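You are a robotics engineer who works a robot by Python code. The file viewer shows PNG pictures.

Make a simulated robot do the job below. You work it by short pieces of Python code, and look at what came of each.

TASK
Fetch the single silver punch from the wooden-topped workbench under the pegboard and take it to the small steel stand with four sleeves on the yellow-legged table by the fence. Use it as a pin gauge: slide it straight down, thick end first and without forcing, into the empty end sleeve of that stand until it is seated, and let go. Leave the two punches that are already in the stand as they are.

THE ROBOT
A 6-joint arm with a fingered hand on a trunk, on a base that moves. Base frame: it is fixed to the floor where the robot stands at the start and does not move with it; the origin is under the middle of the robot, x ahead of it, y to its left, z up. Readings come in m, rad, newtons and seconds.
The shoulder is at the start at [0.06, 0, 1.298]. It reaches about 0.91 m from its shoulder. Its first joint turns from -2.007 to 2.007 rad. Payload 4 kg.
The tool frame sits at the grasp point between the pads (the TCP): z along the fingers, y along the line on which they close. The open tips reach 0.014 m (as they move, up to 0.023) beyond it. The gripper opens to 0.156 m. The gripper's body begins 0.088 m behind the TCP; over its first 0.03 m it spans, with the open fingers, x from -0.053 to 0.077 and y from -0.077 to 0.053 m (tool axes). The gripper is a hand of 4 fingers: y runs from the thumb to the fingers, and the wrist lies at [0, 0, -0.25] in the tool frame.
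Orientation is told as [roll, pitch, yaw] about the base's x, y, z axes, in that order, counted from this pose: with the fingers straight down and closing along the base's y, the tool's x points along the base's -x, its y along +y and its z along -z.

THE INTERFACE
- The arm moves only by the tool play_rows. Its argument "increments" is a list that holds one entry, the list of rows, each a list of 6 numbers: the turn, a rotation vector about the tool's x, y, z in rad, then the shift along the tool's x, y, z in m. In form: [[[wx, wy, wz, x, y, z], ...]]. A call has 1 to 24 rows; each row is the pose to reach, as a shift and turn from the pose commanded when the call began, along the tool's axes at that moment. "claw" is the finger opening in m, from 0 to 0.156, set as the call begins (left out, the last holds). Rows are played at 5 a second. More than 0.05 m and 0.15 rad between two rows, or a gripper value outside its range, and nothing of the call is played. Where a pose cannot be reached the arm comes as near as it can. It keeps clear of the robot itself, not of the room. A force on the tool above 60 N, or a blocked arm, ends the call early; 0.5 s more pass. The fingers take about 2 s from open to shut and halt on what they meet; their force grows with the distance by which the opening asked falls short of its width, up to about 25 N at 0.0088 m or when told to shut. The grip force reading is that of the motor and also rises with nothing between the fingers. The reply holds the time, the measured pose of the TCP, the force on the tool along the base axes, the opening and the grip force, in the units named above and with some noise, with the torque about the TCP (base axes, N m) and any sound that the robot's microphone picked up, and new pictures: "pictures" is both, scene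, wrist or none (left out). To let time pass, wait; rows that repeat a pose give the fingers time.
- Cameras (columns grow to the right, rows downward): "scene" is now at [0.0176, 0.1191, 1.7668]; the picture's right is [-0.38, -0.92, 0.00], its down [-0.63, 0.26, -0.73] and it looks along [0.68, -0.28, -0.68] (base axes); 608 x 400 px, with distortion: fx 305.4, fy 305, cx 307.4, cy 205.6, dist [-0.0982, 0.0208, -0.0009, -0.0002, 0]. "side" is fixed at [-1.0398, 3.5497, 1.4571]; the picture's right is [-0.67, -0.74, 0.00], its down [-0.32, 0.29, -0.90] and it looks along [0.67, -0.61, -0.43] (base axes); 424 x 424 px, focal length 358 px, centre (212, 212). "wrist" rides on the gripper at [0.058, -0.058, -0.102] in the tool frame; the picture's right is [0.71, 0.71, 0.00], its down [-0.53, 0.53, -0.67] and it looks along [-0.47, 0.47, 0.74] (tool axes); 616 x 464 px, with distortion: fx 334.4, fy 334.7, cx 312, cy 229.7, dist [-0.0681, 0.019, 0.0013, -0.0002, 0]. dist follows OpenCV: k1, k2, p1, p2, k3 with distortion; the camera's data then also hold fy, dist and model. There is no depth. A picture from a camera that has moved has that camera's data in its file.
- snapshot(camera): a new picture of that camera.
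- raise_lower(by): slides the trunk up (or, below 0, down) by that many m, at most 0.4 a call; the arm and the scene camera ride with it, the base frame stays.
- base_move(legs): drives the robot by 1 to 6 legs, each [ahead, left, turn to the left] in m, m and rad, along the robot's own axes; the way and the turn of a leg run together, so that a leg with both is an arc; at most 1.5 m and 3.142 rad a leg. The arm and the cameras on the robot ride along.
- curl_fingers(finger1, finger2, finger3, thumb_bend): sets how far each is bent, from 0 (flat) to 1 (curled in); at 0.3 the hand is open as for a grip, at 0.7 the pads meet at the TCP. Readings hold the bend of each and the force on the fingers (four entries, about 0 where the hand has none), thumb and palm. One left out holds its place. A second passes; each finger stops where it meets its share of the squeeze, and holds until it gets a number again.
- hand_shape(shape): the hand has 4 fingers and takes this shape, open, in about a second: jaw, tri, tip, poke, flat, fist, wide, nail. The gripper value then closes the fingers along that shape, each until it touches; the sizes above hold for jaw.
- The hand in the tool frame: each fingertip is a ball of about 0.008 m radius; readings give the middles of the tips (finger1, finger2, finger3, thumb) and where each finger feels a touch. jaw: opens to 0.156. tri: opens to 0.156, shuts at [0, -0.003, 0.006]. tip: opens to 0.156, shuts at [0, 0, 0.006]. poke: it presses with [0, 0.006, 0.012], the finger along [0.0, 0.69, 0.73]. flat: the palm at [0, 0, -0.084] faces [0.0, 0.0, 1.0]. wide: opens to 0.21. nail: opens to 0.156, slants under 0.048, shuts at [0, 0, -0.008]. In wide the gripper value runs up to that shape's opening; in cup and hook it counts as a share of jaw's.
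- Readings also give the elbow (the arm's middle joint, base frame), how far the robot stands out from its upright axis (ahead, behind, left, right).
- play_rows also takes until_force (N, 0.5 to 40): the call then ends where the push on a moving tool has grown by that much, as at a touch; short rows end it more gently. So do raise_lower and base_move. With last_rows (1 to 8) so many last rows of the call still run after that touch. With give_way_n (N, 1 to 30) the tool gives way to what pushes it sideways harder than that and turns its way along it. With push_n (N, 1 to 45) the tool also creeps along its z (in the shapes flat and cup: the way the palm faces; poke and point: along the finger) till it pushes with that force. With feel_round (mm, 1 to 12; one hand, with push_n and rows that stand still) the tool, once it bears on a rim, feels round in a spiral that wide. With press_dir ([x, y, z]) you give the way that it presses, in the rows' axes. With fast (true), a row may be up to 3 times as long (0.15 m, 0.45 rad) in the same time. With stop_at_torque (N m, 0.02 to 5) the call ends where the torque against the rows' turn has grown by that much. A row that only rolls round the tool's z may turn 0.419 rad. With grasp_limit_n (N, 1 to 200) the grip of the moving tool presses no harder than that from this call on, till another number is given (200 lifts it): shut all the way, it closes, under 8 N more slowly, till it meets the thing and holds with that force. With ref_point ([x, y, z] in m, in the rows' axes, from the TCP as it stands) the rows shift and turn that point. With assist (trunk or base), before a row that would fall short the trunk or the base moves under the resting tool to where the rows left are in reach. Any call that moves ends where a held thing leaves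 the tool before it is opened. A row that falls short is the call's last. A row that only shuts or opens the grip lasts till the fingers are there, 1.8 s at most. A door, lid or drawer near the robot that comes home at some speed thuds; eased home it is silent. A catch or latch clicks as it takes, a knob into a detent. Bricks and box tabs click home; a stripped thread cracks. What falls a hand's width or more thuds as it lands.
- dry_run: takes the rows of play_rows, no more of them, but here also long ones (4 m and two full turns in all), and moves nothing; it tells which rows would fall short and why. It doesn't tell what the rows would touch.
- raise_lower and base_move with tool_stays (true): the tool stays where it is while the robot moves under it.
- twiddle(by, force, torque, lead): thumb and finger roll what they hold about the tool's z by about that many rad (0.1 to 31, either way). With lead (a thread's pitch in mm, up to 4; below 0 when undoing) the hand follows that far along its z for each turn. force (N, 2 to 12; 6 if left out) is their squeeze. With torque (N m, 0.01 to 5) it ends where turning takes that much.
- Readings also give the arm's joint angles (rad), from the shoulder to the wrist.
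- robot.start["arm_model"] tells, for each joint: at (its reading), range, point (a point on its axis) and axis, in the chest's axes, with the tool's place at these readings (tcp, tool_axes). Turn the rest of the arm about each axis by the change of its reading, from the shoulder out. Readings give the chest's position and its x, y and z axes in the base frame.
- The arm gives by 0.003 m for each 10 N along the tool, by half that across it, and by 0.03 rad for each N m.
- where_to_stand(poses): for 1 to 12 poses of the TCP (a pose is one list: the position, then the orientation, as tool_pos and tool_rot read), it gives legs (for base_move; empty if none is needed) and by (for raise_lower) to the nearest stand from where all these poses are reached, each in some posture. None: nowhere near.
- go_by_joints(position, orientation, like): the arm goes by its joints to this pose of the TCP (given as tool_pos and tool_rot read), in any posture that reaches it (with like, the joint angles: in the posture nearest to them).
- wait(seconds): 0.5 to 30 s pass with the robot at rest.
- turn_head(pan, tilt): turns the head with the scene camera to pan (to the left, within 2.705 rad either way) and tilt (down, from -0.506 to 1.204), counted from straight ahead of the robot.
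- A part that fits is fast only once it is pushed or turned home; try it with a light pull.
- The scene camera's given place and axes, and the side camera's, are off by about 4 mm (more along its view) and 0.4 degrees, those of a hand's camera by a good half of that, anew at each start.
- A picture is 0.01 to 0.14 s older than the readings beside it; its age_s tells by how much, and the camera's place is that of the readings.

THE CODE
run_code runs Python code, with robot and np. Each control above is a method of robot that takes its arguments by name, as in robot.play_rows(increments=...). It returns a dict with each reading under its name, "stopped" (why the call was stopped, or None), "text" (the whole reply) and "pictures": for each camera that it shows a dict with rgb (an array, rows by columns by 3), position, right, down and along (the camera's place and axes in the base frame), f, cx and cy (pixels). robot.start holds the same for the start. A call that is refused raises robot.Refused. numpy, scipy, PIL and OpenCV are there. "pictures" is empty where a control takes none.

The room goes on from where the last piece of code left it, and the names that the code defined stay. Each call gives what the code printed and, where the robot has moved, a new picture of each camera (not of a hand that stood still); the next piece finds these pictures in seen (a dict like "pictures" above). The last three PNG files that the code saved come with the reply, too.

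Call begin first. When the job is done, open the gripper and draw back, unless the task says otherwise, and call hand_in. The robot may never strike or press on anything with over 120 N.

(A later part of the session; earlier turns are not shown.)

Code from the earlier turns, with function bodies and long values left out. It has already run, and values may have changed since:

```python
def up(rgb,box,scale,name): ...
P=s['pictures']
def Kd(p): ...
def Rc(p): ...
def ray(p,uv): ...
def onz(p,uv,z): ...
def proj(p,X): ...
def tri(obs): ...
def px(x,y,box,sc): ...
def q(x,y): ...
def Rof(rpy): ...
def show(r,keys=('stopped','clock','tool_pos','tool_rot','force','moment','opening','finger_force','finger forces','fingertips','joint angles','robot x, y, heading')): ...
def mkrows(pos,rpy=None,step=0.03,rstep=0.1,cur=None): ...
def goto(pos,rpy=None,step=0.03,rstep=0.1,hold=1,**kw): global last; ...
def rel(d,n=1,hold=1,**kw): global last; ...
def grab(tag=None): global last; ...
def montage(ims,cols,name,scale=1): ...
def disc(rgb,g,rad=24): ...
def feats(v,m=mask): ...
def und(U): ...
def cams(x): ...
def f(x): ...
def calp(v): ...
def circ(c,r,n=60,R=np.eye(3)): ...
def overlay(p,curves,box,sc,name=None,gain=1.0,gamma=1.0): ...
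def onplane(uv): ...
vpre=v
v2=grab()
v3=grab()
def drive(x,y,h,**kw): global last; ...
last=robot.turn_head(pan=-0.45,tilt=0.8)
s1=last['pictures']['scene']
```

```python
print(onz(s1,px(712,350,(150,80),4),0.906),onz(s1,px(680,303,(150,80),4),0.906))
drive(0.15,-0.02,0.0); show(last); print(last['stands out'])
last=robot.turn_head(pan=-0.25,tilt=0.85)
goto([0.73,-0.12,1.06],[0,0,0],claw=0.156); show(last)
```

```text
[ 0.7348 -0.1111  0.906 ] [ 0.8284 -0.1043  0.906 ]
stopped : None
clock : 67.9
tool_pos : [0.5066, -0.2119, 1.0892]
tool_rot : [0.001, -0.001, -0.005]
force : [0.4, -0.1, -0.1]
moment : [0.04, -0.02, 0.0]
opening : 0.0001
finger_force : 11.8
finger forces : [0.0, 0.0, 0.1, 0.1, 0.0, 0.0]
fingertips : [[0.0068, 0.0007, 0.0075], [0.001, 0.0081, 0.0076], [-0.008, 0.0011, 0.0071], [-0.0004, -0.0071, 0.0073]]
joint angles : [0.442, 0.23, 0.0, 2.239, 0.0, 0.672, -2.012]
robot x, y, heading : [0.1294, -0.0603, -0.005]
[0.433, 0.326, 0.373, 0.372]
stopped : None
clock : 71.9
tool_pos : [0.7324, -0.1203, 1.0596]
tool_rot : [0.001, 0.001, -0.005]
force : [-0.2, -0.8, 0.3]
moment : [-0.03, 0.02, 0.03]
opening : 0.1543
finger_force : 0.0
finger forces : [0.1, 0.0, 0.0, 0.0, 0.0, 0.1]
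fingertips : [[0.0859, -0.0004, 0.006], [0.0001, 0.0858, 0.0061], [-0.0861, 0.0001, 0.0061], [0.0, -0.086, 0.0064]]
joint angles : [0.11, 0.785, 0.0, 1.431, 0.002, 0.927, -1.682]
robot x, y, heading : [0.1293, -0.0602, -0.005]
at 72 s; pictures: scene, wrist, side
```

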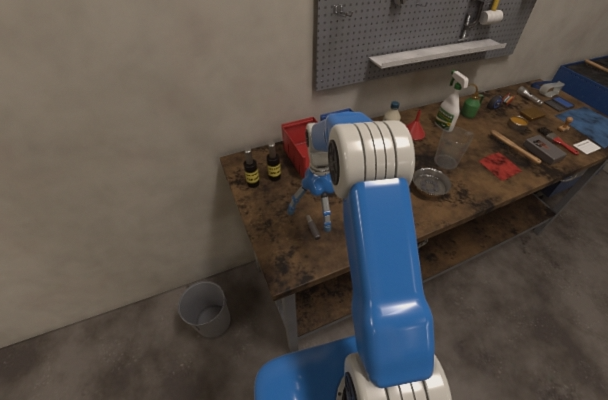

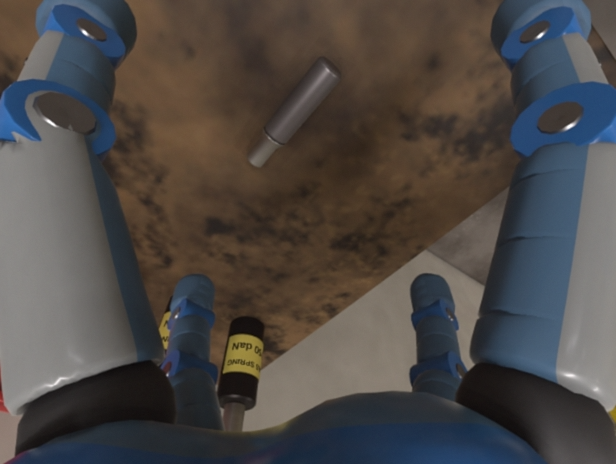

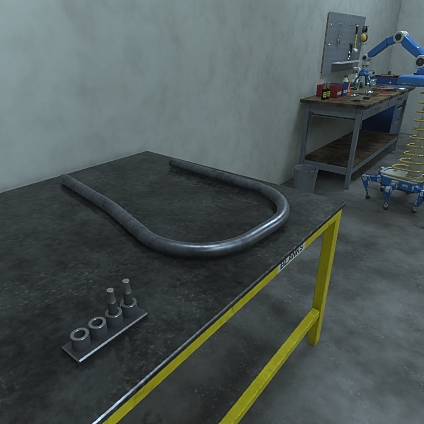

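```python
LOG=[]
va=grab()
goto([0.775,-0.11,1.0],[0,0,0]); print(last['stopped'],last['tool_pos'],last['joint angles'])
vb=grab()
up(va['p']['rgb'],(230,40,370,180),6,'a.png')
up(vb['p']['rgb'],(200,20,420,240),4,'b.png')
ims=[]
for sh in ('tri','nail','tip'):
    last=robot.hand_shape(shape=sh); rel([0,0,0],hold=8,claw=0.04); v=grab(); print(sh,last['fingertips'],last['bend'],last['opening']); ims.append(v['p']['rgb'])
montage(ims,3,'c.png')
```

```text
None [0.7742, -0.1096, 0.9993] [0.086, 1.021, 0.0, 1.185, 0.002, 0.935, -1.665]
tri [[0.0282, -0.0004, 0.006], [-0.0002, 0.0272, 0.0063], [-0.0275, 0.0008, 0.0058], [0.0001, -0.0282, 0.0064]] [0.6, 0.6, 0.6, 0.59] 0.04
nail [[0.115, 0.0002, -0.0112], [-0.0006, 0.0273, -0.0078], [-0.1142, 0.0004, -0.0099], [-0.0001, -0.0284, -0.0074]] [0.01, 0.65, 0.03, 0.53] 0.0402
tip [[0.1134, -0.0001, -0.0103], [-0.0006, 0.0285, 0.0064], [-0.114, 0.0001, -0.0107], [0.0002, -0.028, 0.0051]] [0.04, 0.6, 0.02, 0.59] 0.0409
at 91 s; pictures: scene, wrist, side, a.png, b.png, c.png
```

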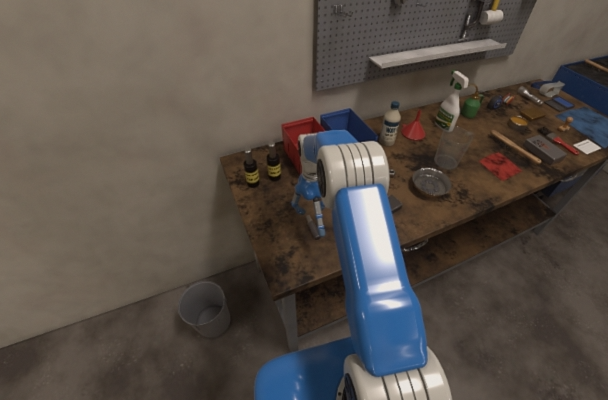

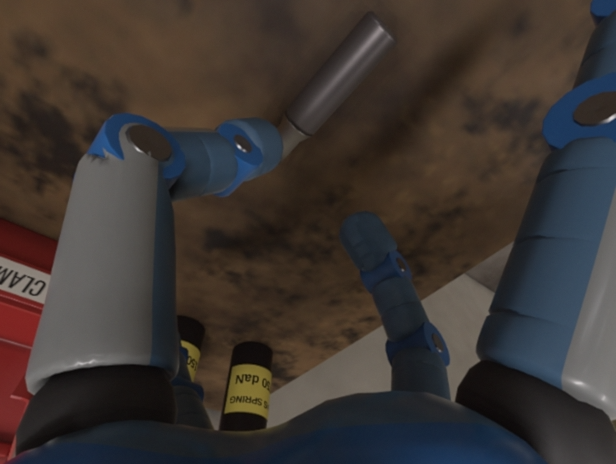

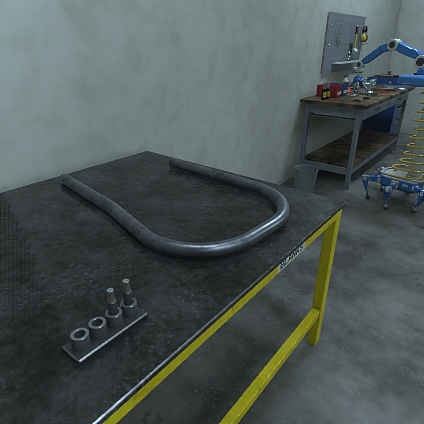

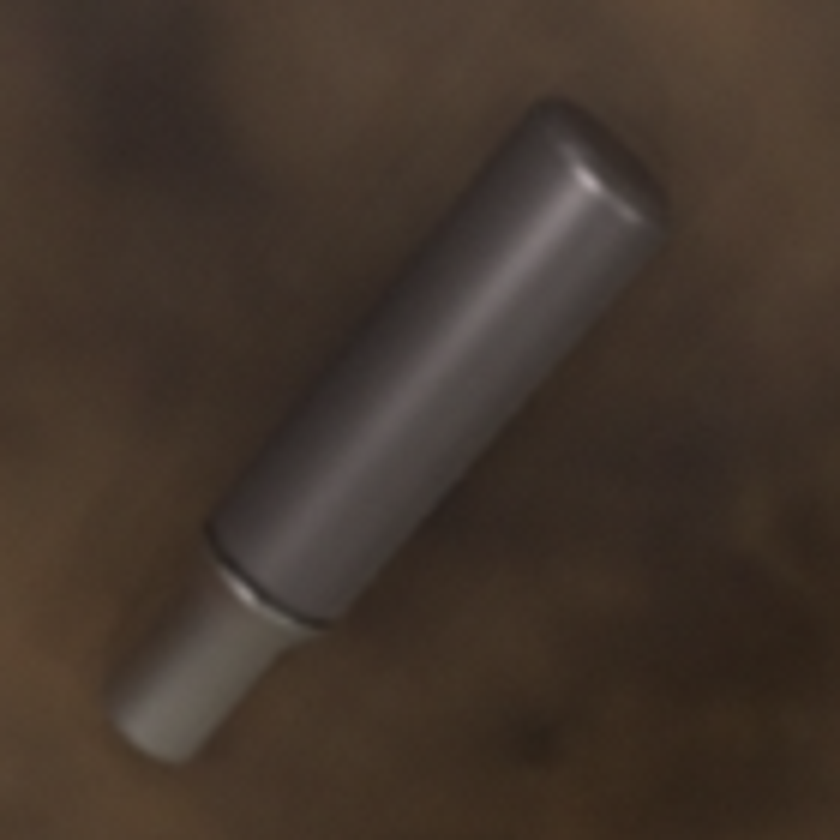

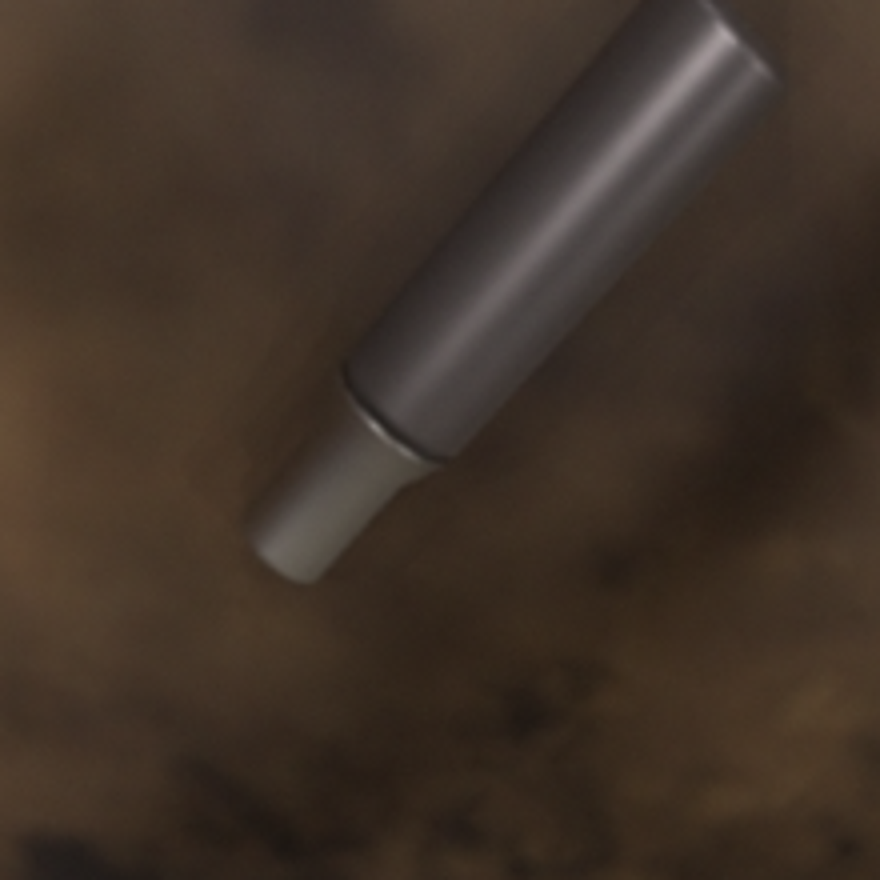

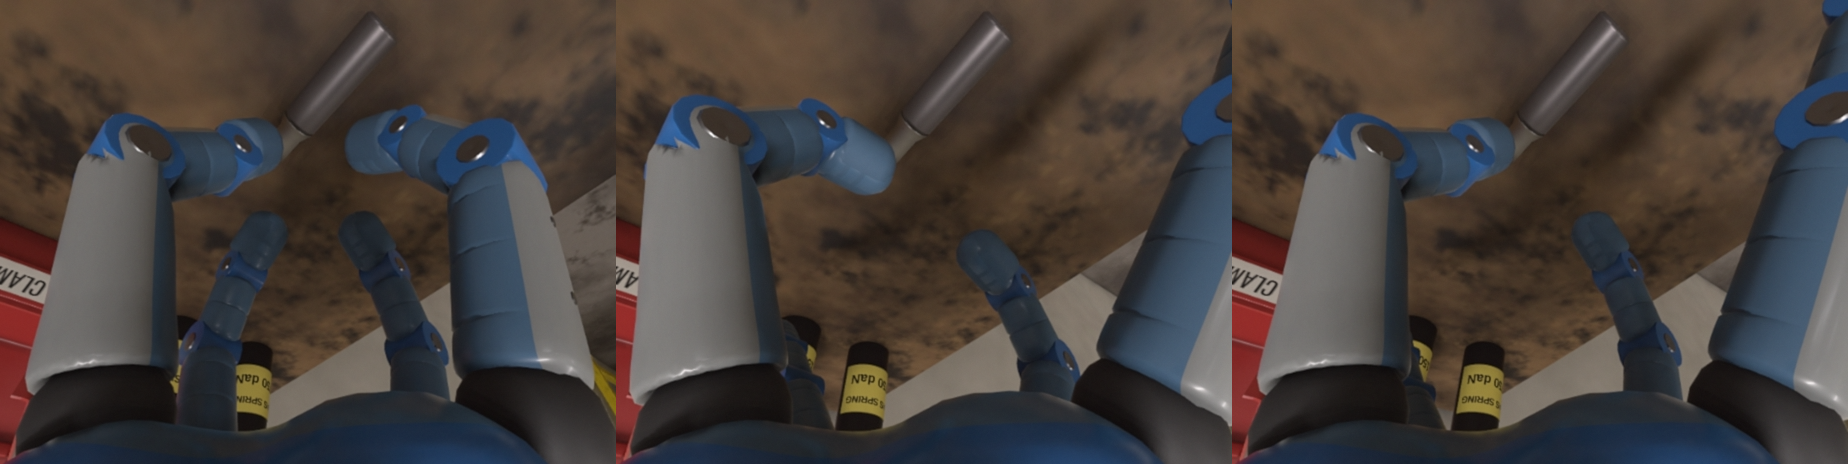

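```python
vtip=v
def punch_curves(B,ax,n=30):
    ax=np.array(ax,float)/np.linalg.norm(ax); B=np.array(B,float)
    e1=np.cross(ax,[0.3,0.9,0.1]);e1/=np.linalg.norm(e1);e2=np.cross(ax,e1);R=np.c_[e1,e2,ax]
    return [circ(B+ax*0.001,0.011,n,R),circ(B+ax*0.069,0.011,n,R),circ(B+ax*0.1,0.008,n,R)]
pa,pb=calp(va),calp(vb)
print('sh',tri([(pa,px(272,572,(230,40),6)),(pb,px(400,410,(200,20),4))]))
print('tip',tri([(pa,px(152,728,(230,40),6)),(pb,px(287,550,(200,20),4))]))
for p,bx,sc,pts in ((pa,(230,40),6,[(606,166),(272,572),(152,728)]),(pb,(200,20),4,[(735,35),(400,410),(287,550)])):
    print([onz(p,px(*u,bx,sc),0.908) for u in pts])
```

```text
sh (array([ 0.7772, -0.1161,  0.927 ]), [0.00014634030979389958, 0.00014634030979381813])
tip (array([ 0.7998, -0.1157,  0.937 ]), [0.00032337328311605687, 0.0003233732831161116])
[array([ 0.7173, -0.1173,  0.908 ]), array([ 0.7855, -0.1111,  0.908 ]), array([ 0.8162, -0.1075,  0.908 ])]
[array([ 0.7162, -0.1162,  0.908 ]), array([ 0.7836, -0.1108,  0.908 ]), array([ 0.8141, -0.1071,  0.908 ])]
at 91 s; pictures: none, as the robot has not moved
```

```python
print('red bin front',onz(P['scene'],(275,190),0.896),onz(P['scene'],(302,181),0.896),'block',onz(P['scene'],(328,217),0.896))
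yaw=0.098; a=np.array([np.cos(yaw),np.sin(yaw),0]); B=np.array([0.7165,-0.117,0.908]); G=B+a*0.083
goto([G[0],G[1],0.94],[0,0,yaw],step=0.015); print(last['stopped'],last['tool_pos'],last['tool_rot'],last['joint angles'])
v=grab()
overlay(calp(v),punch_curves(B,a),(180,0,500,300),3.5,'a.png',gain=1.5)
```

```text
red bin front [ 1.0268 -0.1409  0.896 ] [ 1.0407 -0.2748  0.896 ] block [ 0.7853 -0.286   0.896 ]
None [0.7982, -0.1085, 0.941] [0.001, 0.0, 0.097] [0.079, 1.243, 0.0, 0.946, 0.0, 0.955, -1.751]
at 93 s; pictures: scene, wrist, side, a.png
```

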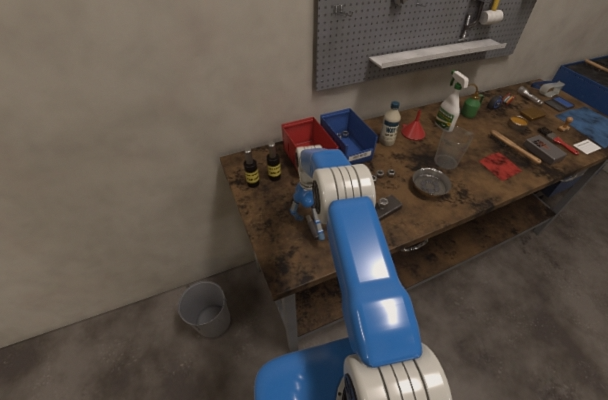

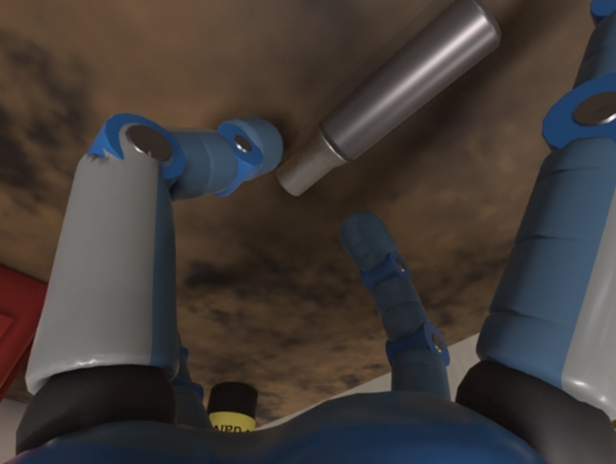

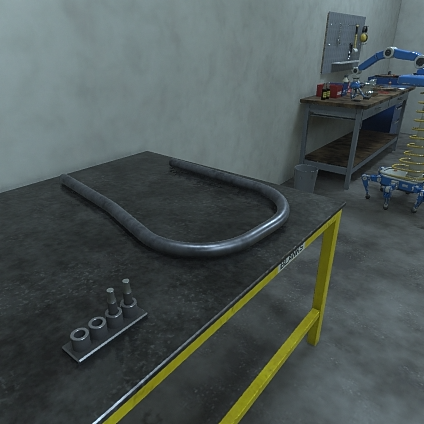

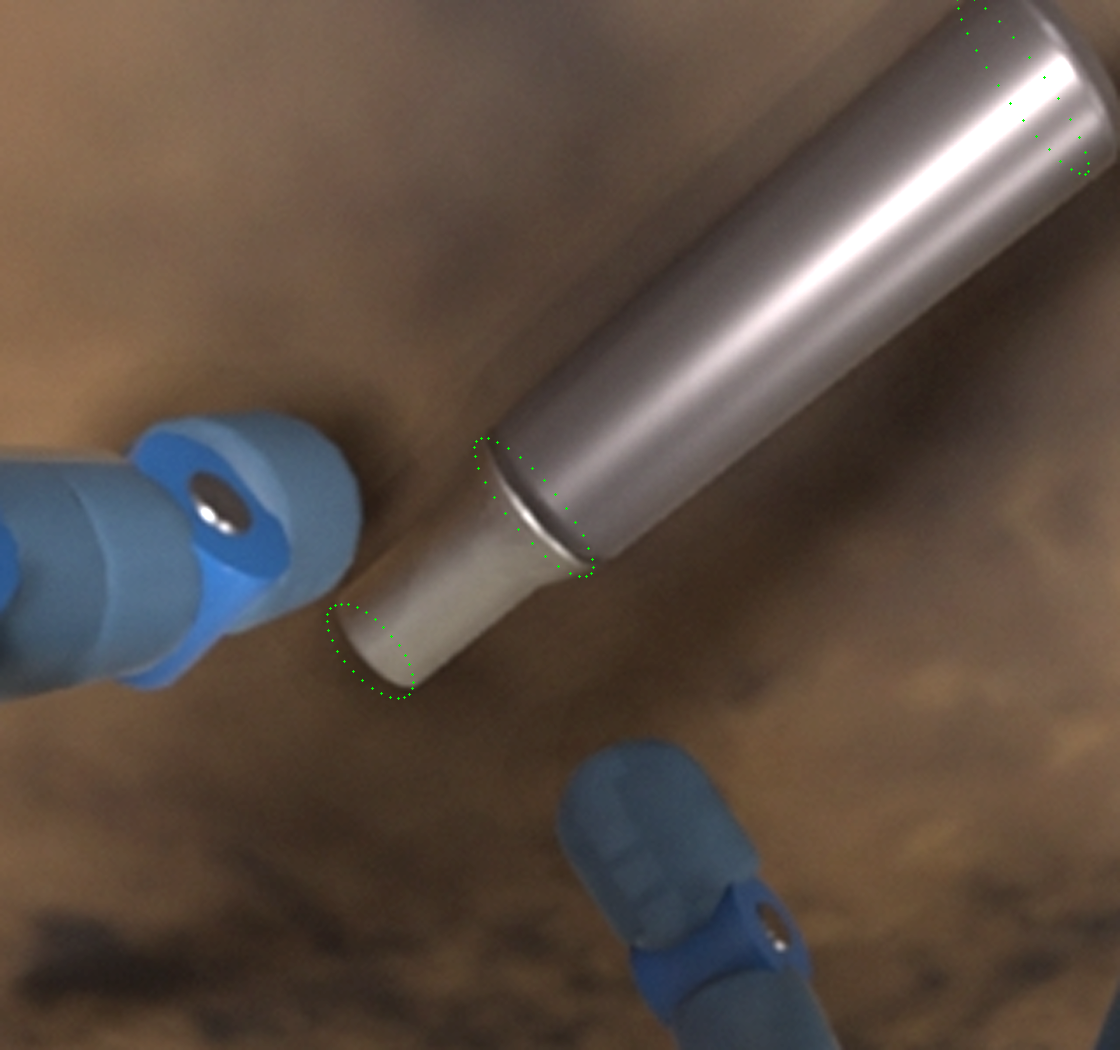

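```python
B=B-a*0.002; G=B+a*0.084
goto([G[0],G[1],0.922],[0,0,yaw],step=0.01,until_force=2.5); print(last['stopped'],last['tool_pos'])
if not last['stopped']:
    rel([0,0,-0.018],n=18,hold=0,until_force=2.5); print(last['text'])
v=grab(); print(last['text'])
overlay(calp(v),punch_curves(B,a),(180,0,560,300),3,'a.png',gain=1.5);
```

```text
None [0.8003, -0.1092, 0.9198]
clock: 96.8
tool_pos: [0.7982, -0.1099, 0.9143]
tool_rot: [0.0, -0.002, 0.106]
force: [0.3, 1.1, -0.5]
moment: [-0.03, 0.01, -0.01]
opening: 0.0414
finger_force: 0.1
shape: tip
bend: [0.04, 0.6, 0.02, 0.59]
finger forces: [0.0, 0.2, 0.1, 0.0, 0.0, 0.0]
fingertips: [[0.1134, -0.0001, -0.0103], [-0.0006, 0.0285, 0.0064], [-0.114, 0.0001, -0.0107], [0.0002, -0.028, 0.0051]]
joint angles: [0.08, 1.304, 0.0, 0.904, -0.002, 0.934, -1.761]
elbow: [0.4954, -0.0859, 1.3454]
joints allow a turn about the tool's z of: [4.712, -1.222]
trunk travel left (down, up): [-0.853, 0.137]
robot x, y, heading: [0.1293, -0.0602, -0.005]
stands out: [0.795, 0.325, 0.373, 0.372]
chest position: [0.1296, -0.0566, 1.2978]
chest axes: [[1.0, -0.0044, 0.0], [0.0044, 1.0, 0.0], [0.0, 0.0, 1.0]]
head pan, tilt: [-0.25, 0.852]
stopped in row 9: the force on the tool changed by as much as was asked; the commanded pose now lies on the row's line, as far along as the tool got
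clock: 97.3
tool_pos: [0.7982, -0.1099, 0.9142]
tool_rot: [0.0, -0.002, 0.106]
force: [-0.8, -0.3, -0.1]
mean force: [0.23, 0.15, 0.2]
moment: [-0.03, -0.02, 0.01]
opening: 0.0411
finger_force: 0.1
shape: tip
bend: [0.04, 0.6, 0.02, 0.59]
finger forces: [0.0, 0.1, 0.1, 0.1, 0.0, 0.0]
fingertips: [[0.1134, -0.0001, -0.0103], [-0.0006, 0.0285, 0.0064], [-0.114, 0.0001, -0.0107], [0.0002, -0.028, 0.0051]]
joint angles: [0.08, 1.304, 0.0, 0.904, 0.0, 0.934, -1.761]
elbow: [0.4954, -0.0859, 1.3454]
trunk travel left (down, up): [-0.853, 0.137]
robot x, y, heading: [0.1293, -0.0602, -0.005]
stands out: [0.795, 0.325, 0.373, 0.372]
chest position: [0.1296, -0.0566, 1.2978]
chest axes: [[1.0, -0.0044, 0.0], [0.0044, 1.0, 0.0], [0.0, 0.0, 1.0]]
head pan, tilt: [-0.25, 0.852]
at 97 s; pictures: scene, wrist, side, a.png
```

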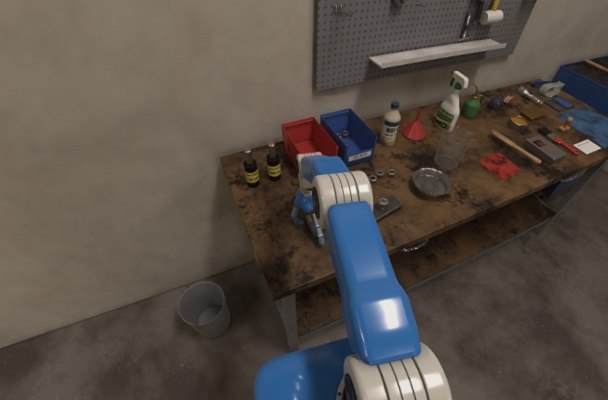

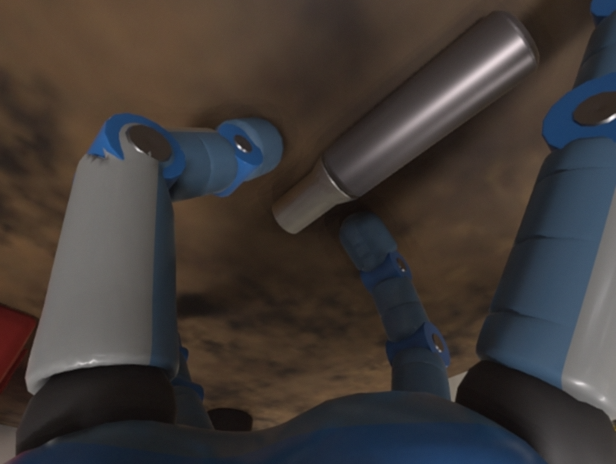

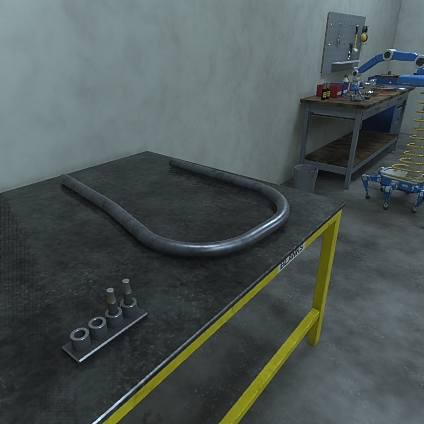

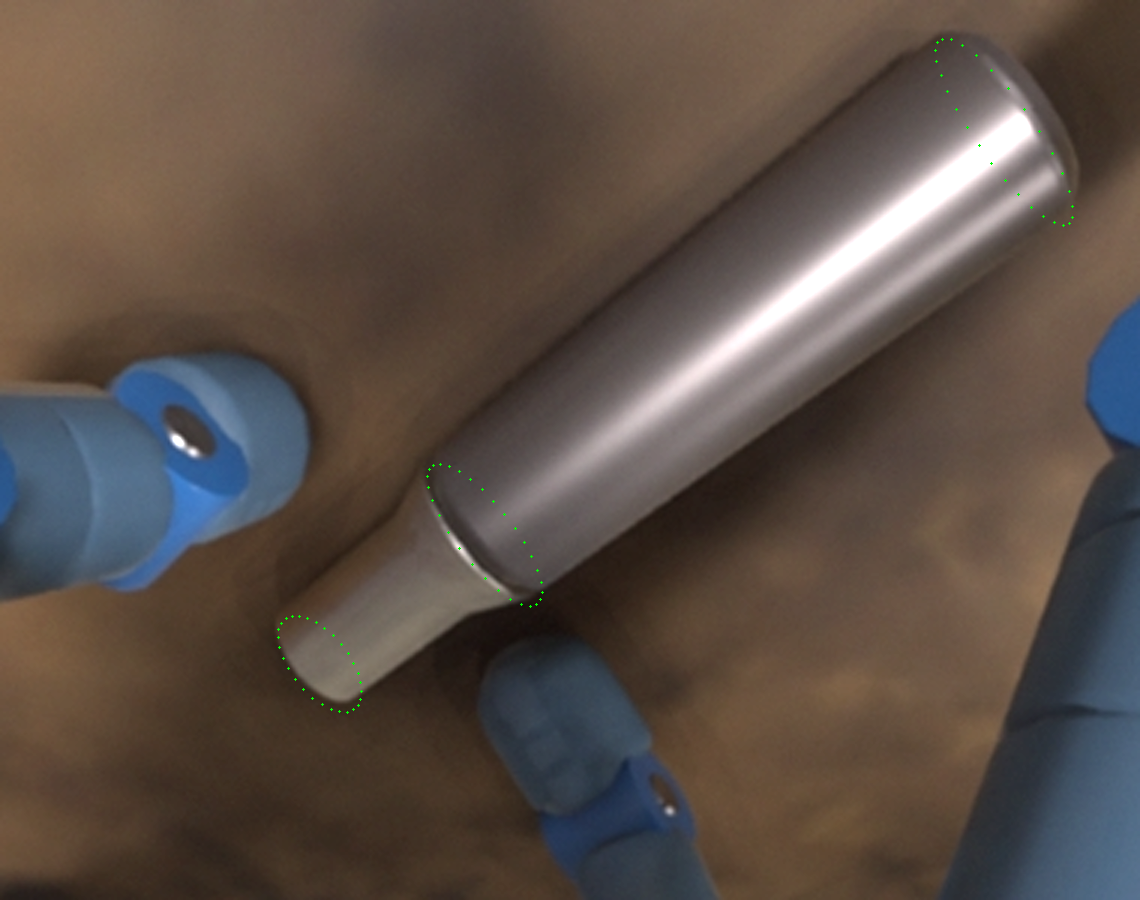

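```python
def brief(r=None):
    r=r or last
    print('t',r['clock'],'stop',r['stopped'],'pos',r['tool_pos'],'rot',r['tool_rot'],'F',r.get('mean force',r['force']),'open',r['opening'],'ff',r['finger forces'],'touch',r.get('touch'),[l for l in r['text'].split('\n') if 'sound' in l or 'thud' in l or 'click' in l])
rel([0,0,0.0003],hold=14,claw=0.0,grasp_limit_n=6); brief(); print(last['fingertips'])
v=grab(); brief()
overlay(calp(v),punch_curves(B,a),(180,0,560,300),3,'a.png',gain=1.5);
```

```text
t 100.9 stop None pos [0.7982, -0.1101, 0.9142] rot [-0.002, -0.002, 0.106] F [-0.21, -0.09, 0.27] open 0.0141 ff [0.2, 3.2, 0.0, 0.1, 3.3, 0.0] touch [[0.0846, 0.0002, -0.0057], [0.0005, 0.0069, 0.0065], None, [-0.0004, -0.0089, 0.0056]] []
[[0.0949, -0.0002, 0.0021], [0.0, 0.012, 0.0058], [-0.0938, -0.0001, 0.0035], [0.0005, -0.0145, 0.0053]]
t 101.4 stop None pos [0.7983, -0.11, 0.9142] rot [0.0, -0.002, 0.106] F [-0.36, -0.35, -0.11] open 0.0141 ff [0.0, 3.1, 0.1, 0.0, 3.3, 0.0] touch [None, [0.0001, 0.006, 0.0067], None, [-0.0006, -0.0099, 0.0061]] []
at 101 s; pictures: scene, wrist, side, a.png
```

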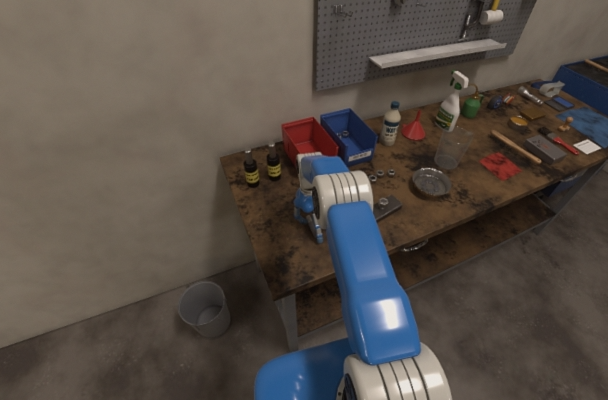

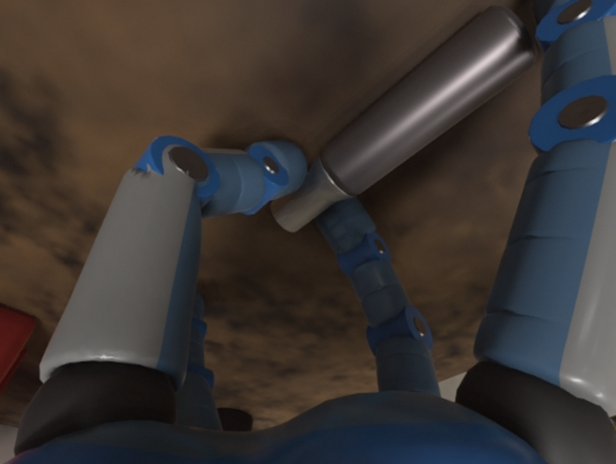

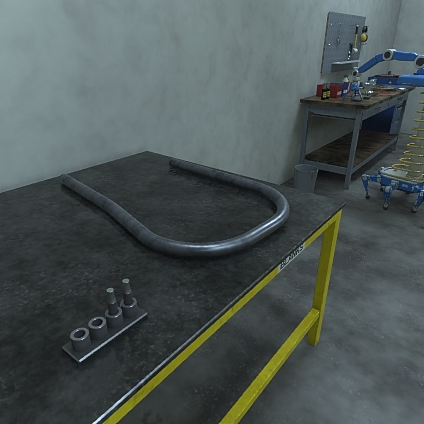

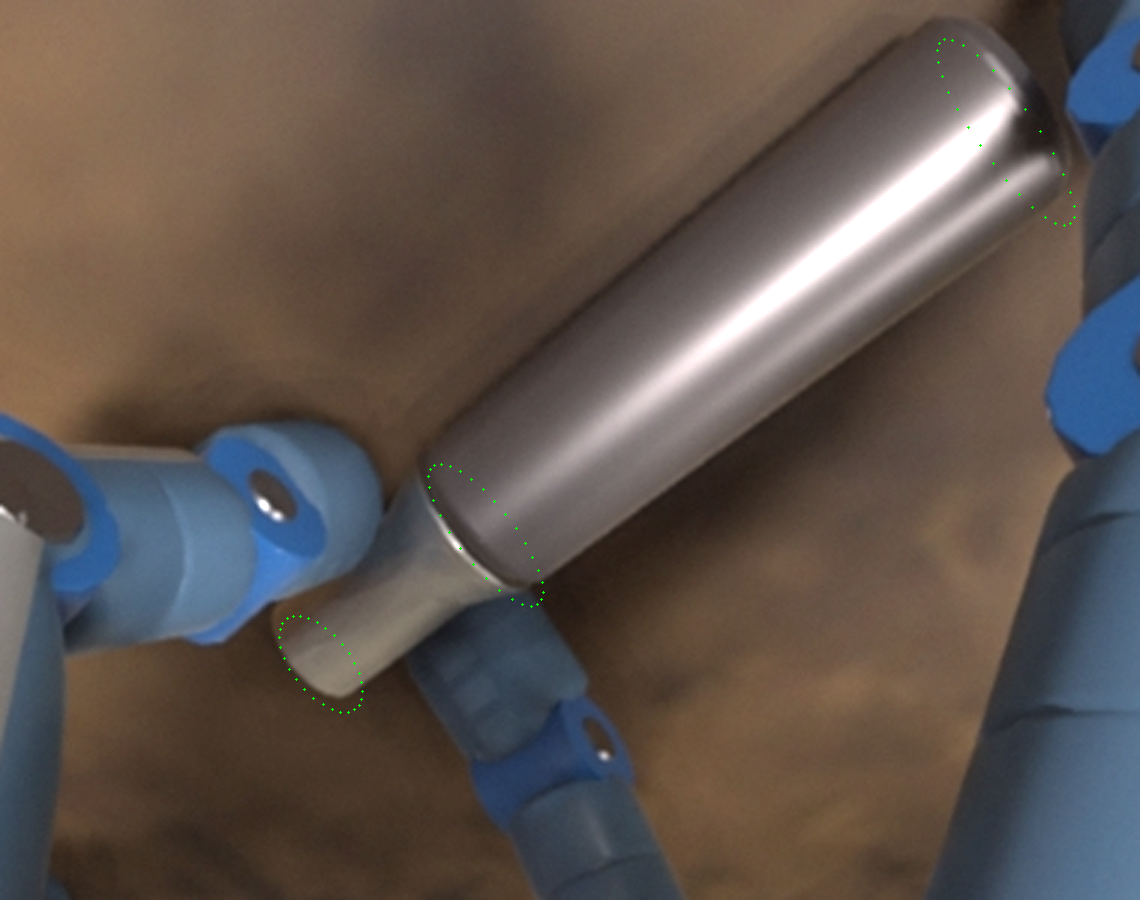

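```python
L=0.084; r0=0.0105
zhat=np.array([0,0,1.])
def arcpt(th): return L*(np.cos(th)*a+np.sin(th)*zhat)+r0*(-np.sin(th)*a+np.cos(th)*zhat)
def arc(th0,th1,n,**kw):
    global last
    Ra=Rof(last['tool_rot'])
    rows=[list(map(float,np.r_[0,0,0,Ra.T@(arcpt(t)-arcpt(th0))])) for t in np.linspace(th0,th1,n+1)[1:]]
    rows+=[rows[-1]]*2
    last=robot.play_rows(increments=[rows],**kw); LOG.append(last); return last
tcp0=np.array(last['tool_pos'])
arc(0,np.radians(20),14); brief(); print(last['fingertips'])
v=grab(); brief()
E=B-0.011*zhat
def pose_at(th):
    return E+r0*(-np.sin(th)*a+np.cos(th)*zhat), np.cos(th)*a+np.sin(th)*zhat
overlay(calp(v),punch_curves(*pose_at(np.radians(20))),(180,0,560,300),3,'a.png',gain=1.5);
```

```text
t 104.9 stop None pos [0.79, -0.1106, 0.9438] rot [0.0, -0.002, 0.104] F [0.09, 0.34, -1.32] open 0.0132 ff [0.1, 4.9, 0.0, 0.0, 4.7, 0.0] touch [None, [0.0005, 0.0057, 0.0062], None, [-0.0004, -0.0094, 0.0053]] []
[[0.0903, 0.0004, 0.0049], [0.0, 0.012, 0.0058], [-0.0898, -0.0001, 0.0048], [0.0005, -0.0145, 0.0053]]
t 105.4 stop None pos [0.79, -0.1107, 0.9439] rot [0.0, -0.002, 0.104] F [-0.65, 0.06, -1.41] open 0.0132 ff [0.1, 4.9, 0.0, 0.1, 4.8, 0.1] touch [None, [0.0001, 0.0062, 0.0058], None, [0.0003, -0.0088, 0.0059]] []
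at 105 s; pictures: scene, wrist, side, a.png
```

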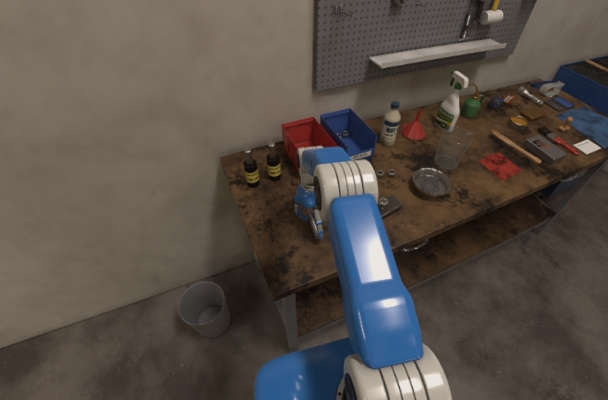

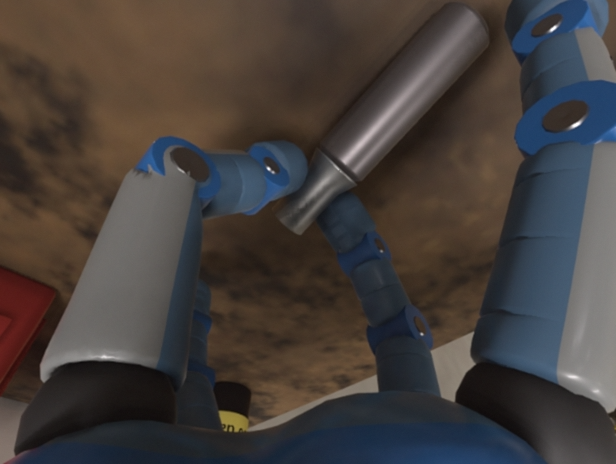

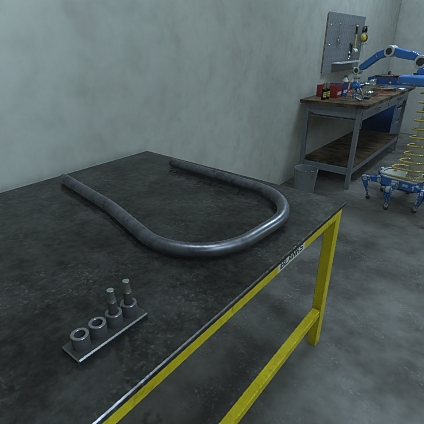

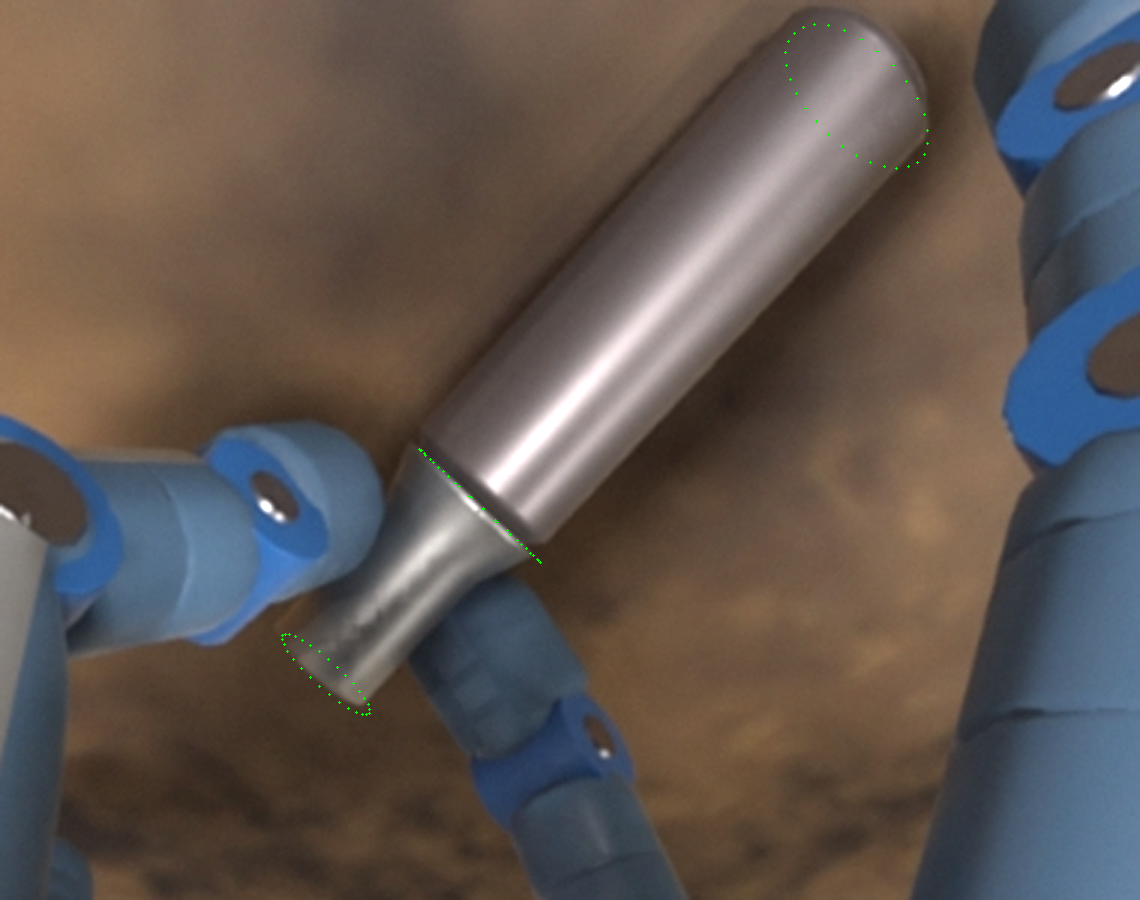

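```python
arc(np.radians(20),np.radians(45),16); brief()
if not last['stopped'] and last['opening']>0.008:
    arc(np.radians(45),np.radians(65),14); brief(); print(last['fingertips'])
v=grab(); brief()
overlay(calp(v),punch_curves(*pose_at(np.radians(65))),(180,0,560,300),3,'a.png',gain=1.5);
```

```text
t 109.1 stop None pos [0.7673, -0.1119, 0.9731] rot [0.0, -0.002, 0.104] F [0.13, -0.05, -1.69] open 0.0122 ff [0.1, 5.1, 0.0, 0.0, 5.2, 0.0] touch [None, [0.0008, 0.0065, 0.007], None, [0.0006, -0.0078, 0.0062]] []
t 112.7 stop None pos [0.7428, -0.1148, 0.9849] rot [0.0, -0.002, 0.106] F [0.61, -0.07, -0.35] open 0.0132 ff [0.1, 5.2, 0.1, 0.0, 5.4, 0.0] touch [None, [-0.0001, 0.0058, 0.0061], None, [0.0002, -0.0088, 0.0061]] []
[[0.0903, 0.0004, 0.0049], [-0.0007, 0.0122, 0.0055], [-0.0898, -0.0001, 0.0048], [0.0002, -0.0154, 0.0049]]
t 113.2 stop None pos [0.7427, -0.1148, 0.9849] rot [0.0, -0.002, 0.104] F [0.43, 0.04, 0.05] open 0.0132 ff [0.1, 5.3, 0.1, 0.2, 5.3, 0.0] touch [None, [-0.0002, 0.0055, 0.0058], None, [0.0005, -0.0086, 0.0059]] []
at 113 s; pictures: scene, wrist, side, a.png
```

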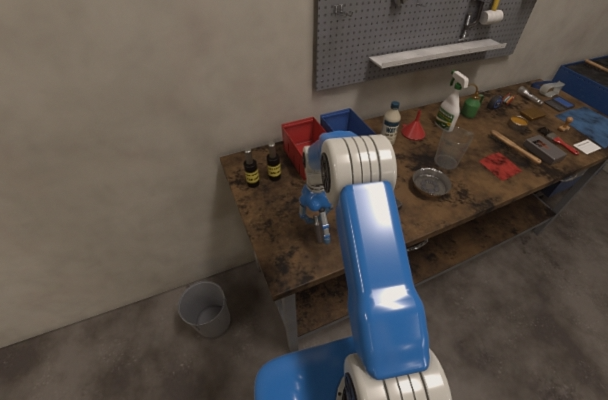

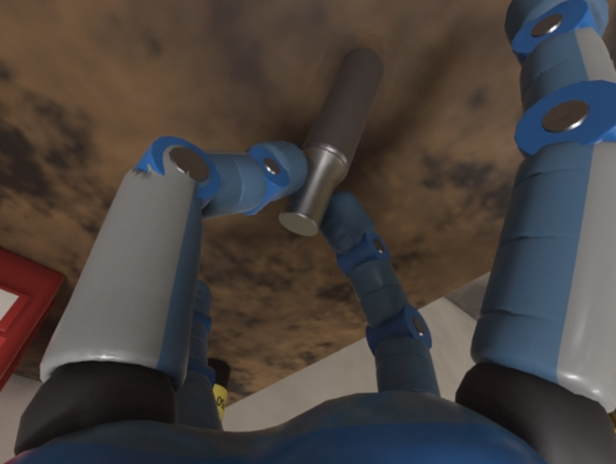

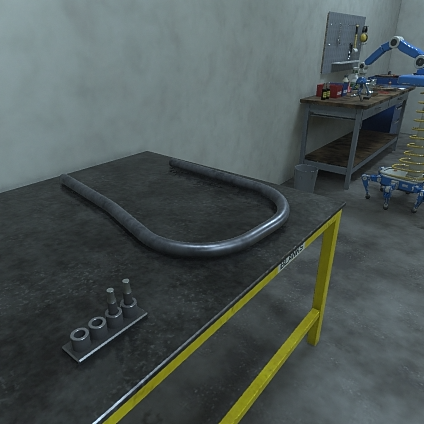

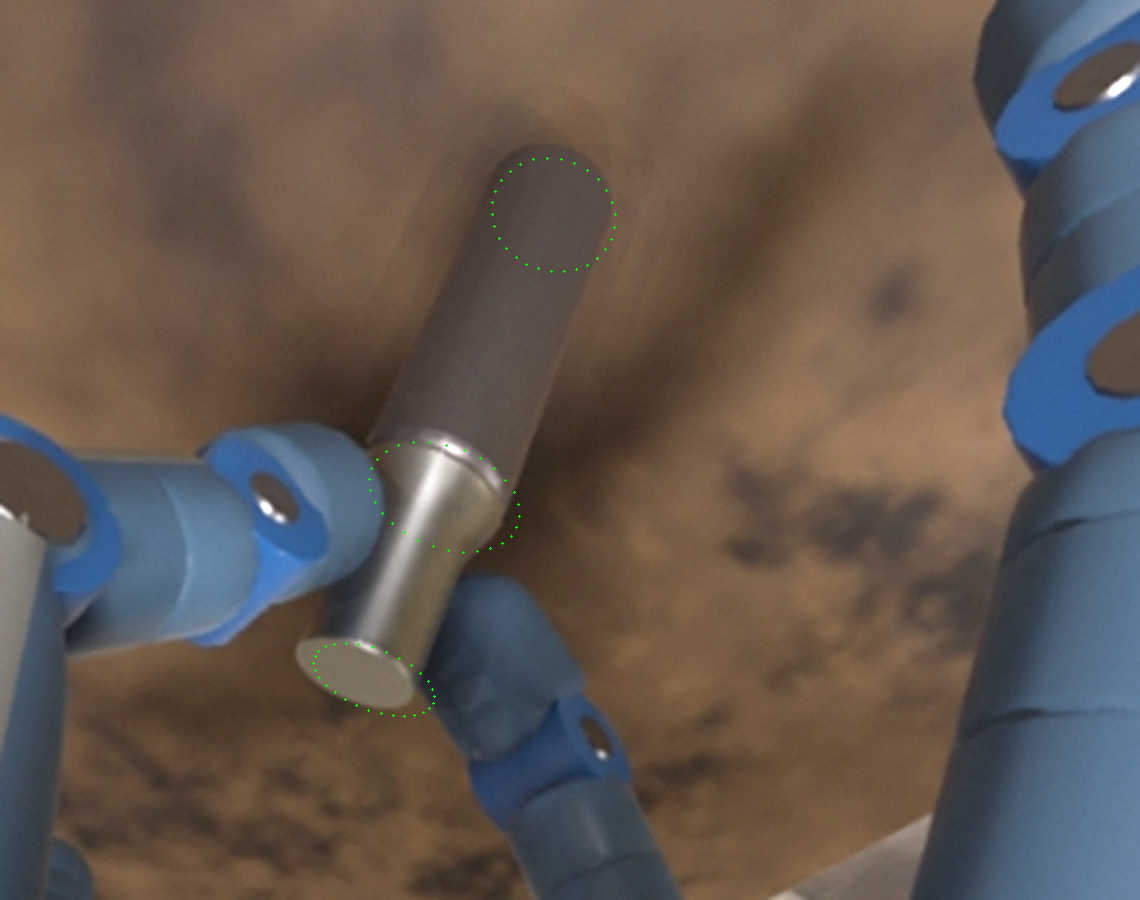

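```python
arc(np.radians(65),np.radians(90),18); brief()
v=grab(); brief()
overlay(calp(v),punch_curves(*pose_at(np.radians(90))),(220,40,420,280),4,'a.png',gain=1.5);
```

```text
t 117.3 stop None pos [0.7051, -0.1184, 0.9905] rot [0.0, -0.002, 0.104] F [-0.48, -0.44, 2.33] open 0.0129 ff [0.0, 5.7, 0.1, 0.0, 5.6, 0.1] touch [None, [0.0013, 0.0058, 0.0058], None, [0.0004, -0.0094, 0.0048]] []
t 117.8 stop None pos [0.7052, -0.1183, 0.9906] rot [0.0, -0.002, 0.104] F [0.01, -0.23, 1.89] open 0.0129 ff [0.1, 5.7, 0.0, 0.0, 5.7, 0.0] touch [None, [0.0009, 0.0058, 0.0053], None, [-0.0002, -0.0093, 0.0052]] []
at 118 s; pictures: scene, wrist, side, a.png
```

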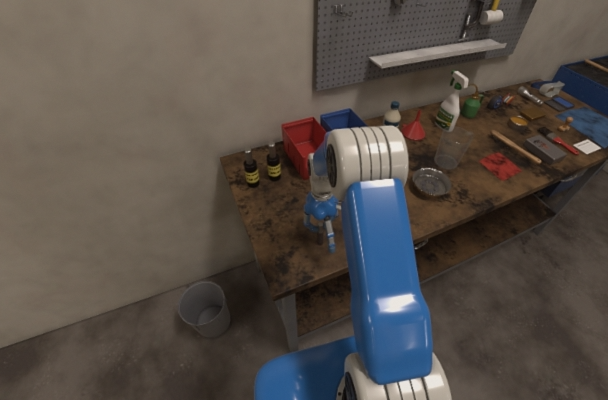

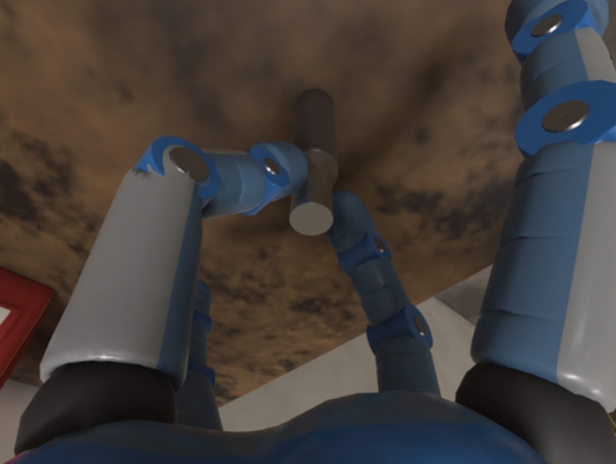

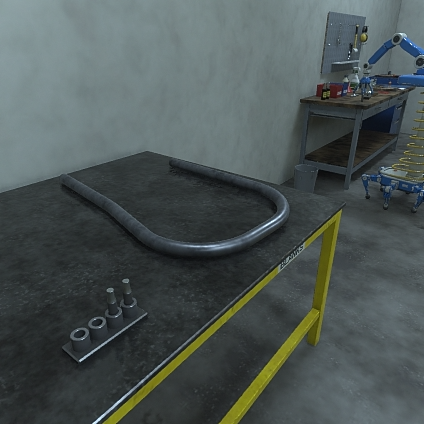

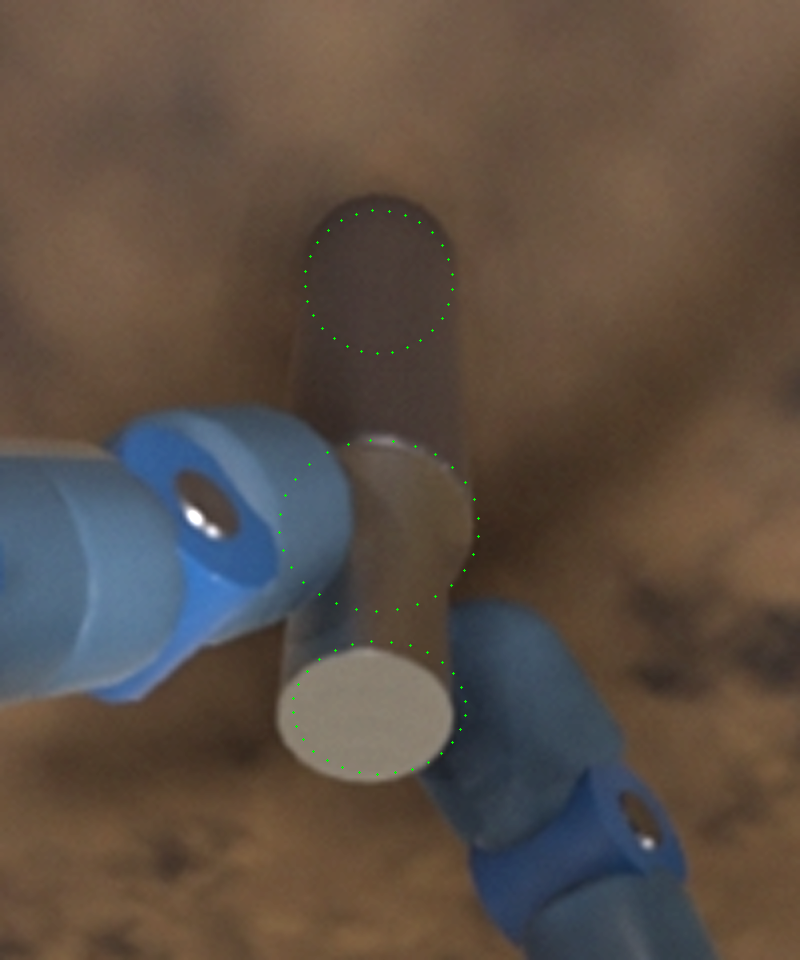

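```python
rel([0,0,0],hold=6,claw=0.024); brief(); print(last['fingertips'])
rel([0,0,0],hold=6,claw=0.06); brief()
last=robot.wait(seconds=1.0)
v=grab(); brief()
overlay(calp(v),punch_curves(*pose_at(np.radians(90))),(220,40,420,280),4,'a.png',gain=1.5);
```

```text
t 120.1 stop None pos [0.705, -0.119, 0.9892] rot [0.0, -0.002, 0.106] F [-0.02, 0.04, 0.47] open 0.0243 ff [0.1, 0.1, 0.0, 0.0, 0.1, 0.1] touch None []
[[0.114, 0.0007, -0.0103], [-0.0006, 0.02, 0.0064], [-0.1137, 0.0, -0.0109], [-0.0001, -0.0197, 0.006]]
t 122.3 stop None pos [0.7049, -0.119, 0.9892] rot [0.0, -0.002, 0.106] F [0.03, 0.12, 0.2] open 0.0607 ff [0.0, 0.1, 0.0, 0.0, 0.1, 0.0] touch None []
t 123.8 stop None pos [0.7049, -0.119, 0.9892] rot [0.0, -0.002, 0.106] F [-0.05, 0.06, -0.38] open 0.0607 ff [0.1, 0.0, 0.0, 0.0, 0.1, 0.0] touch None []
at 124 s; pictures: scene, wrist, side, a.png
```

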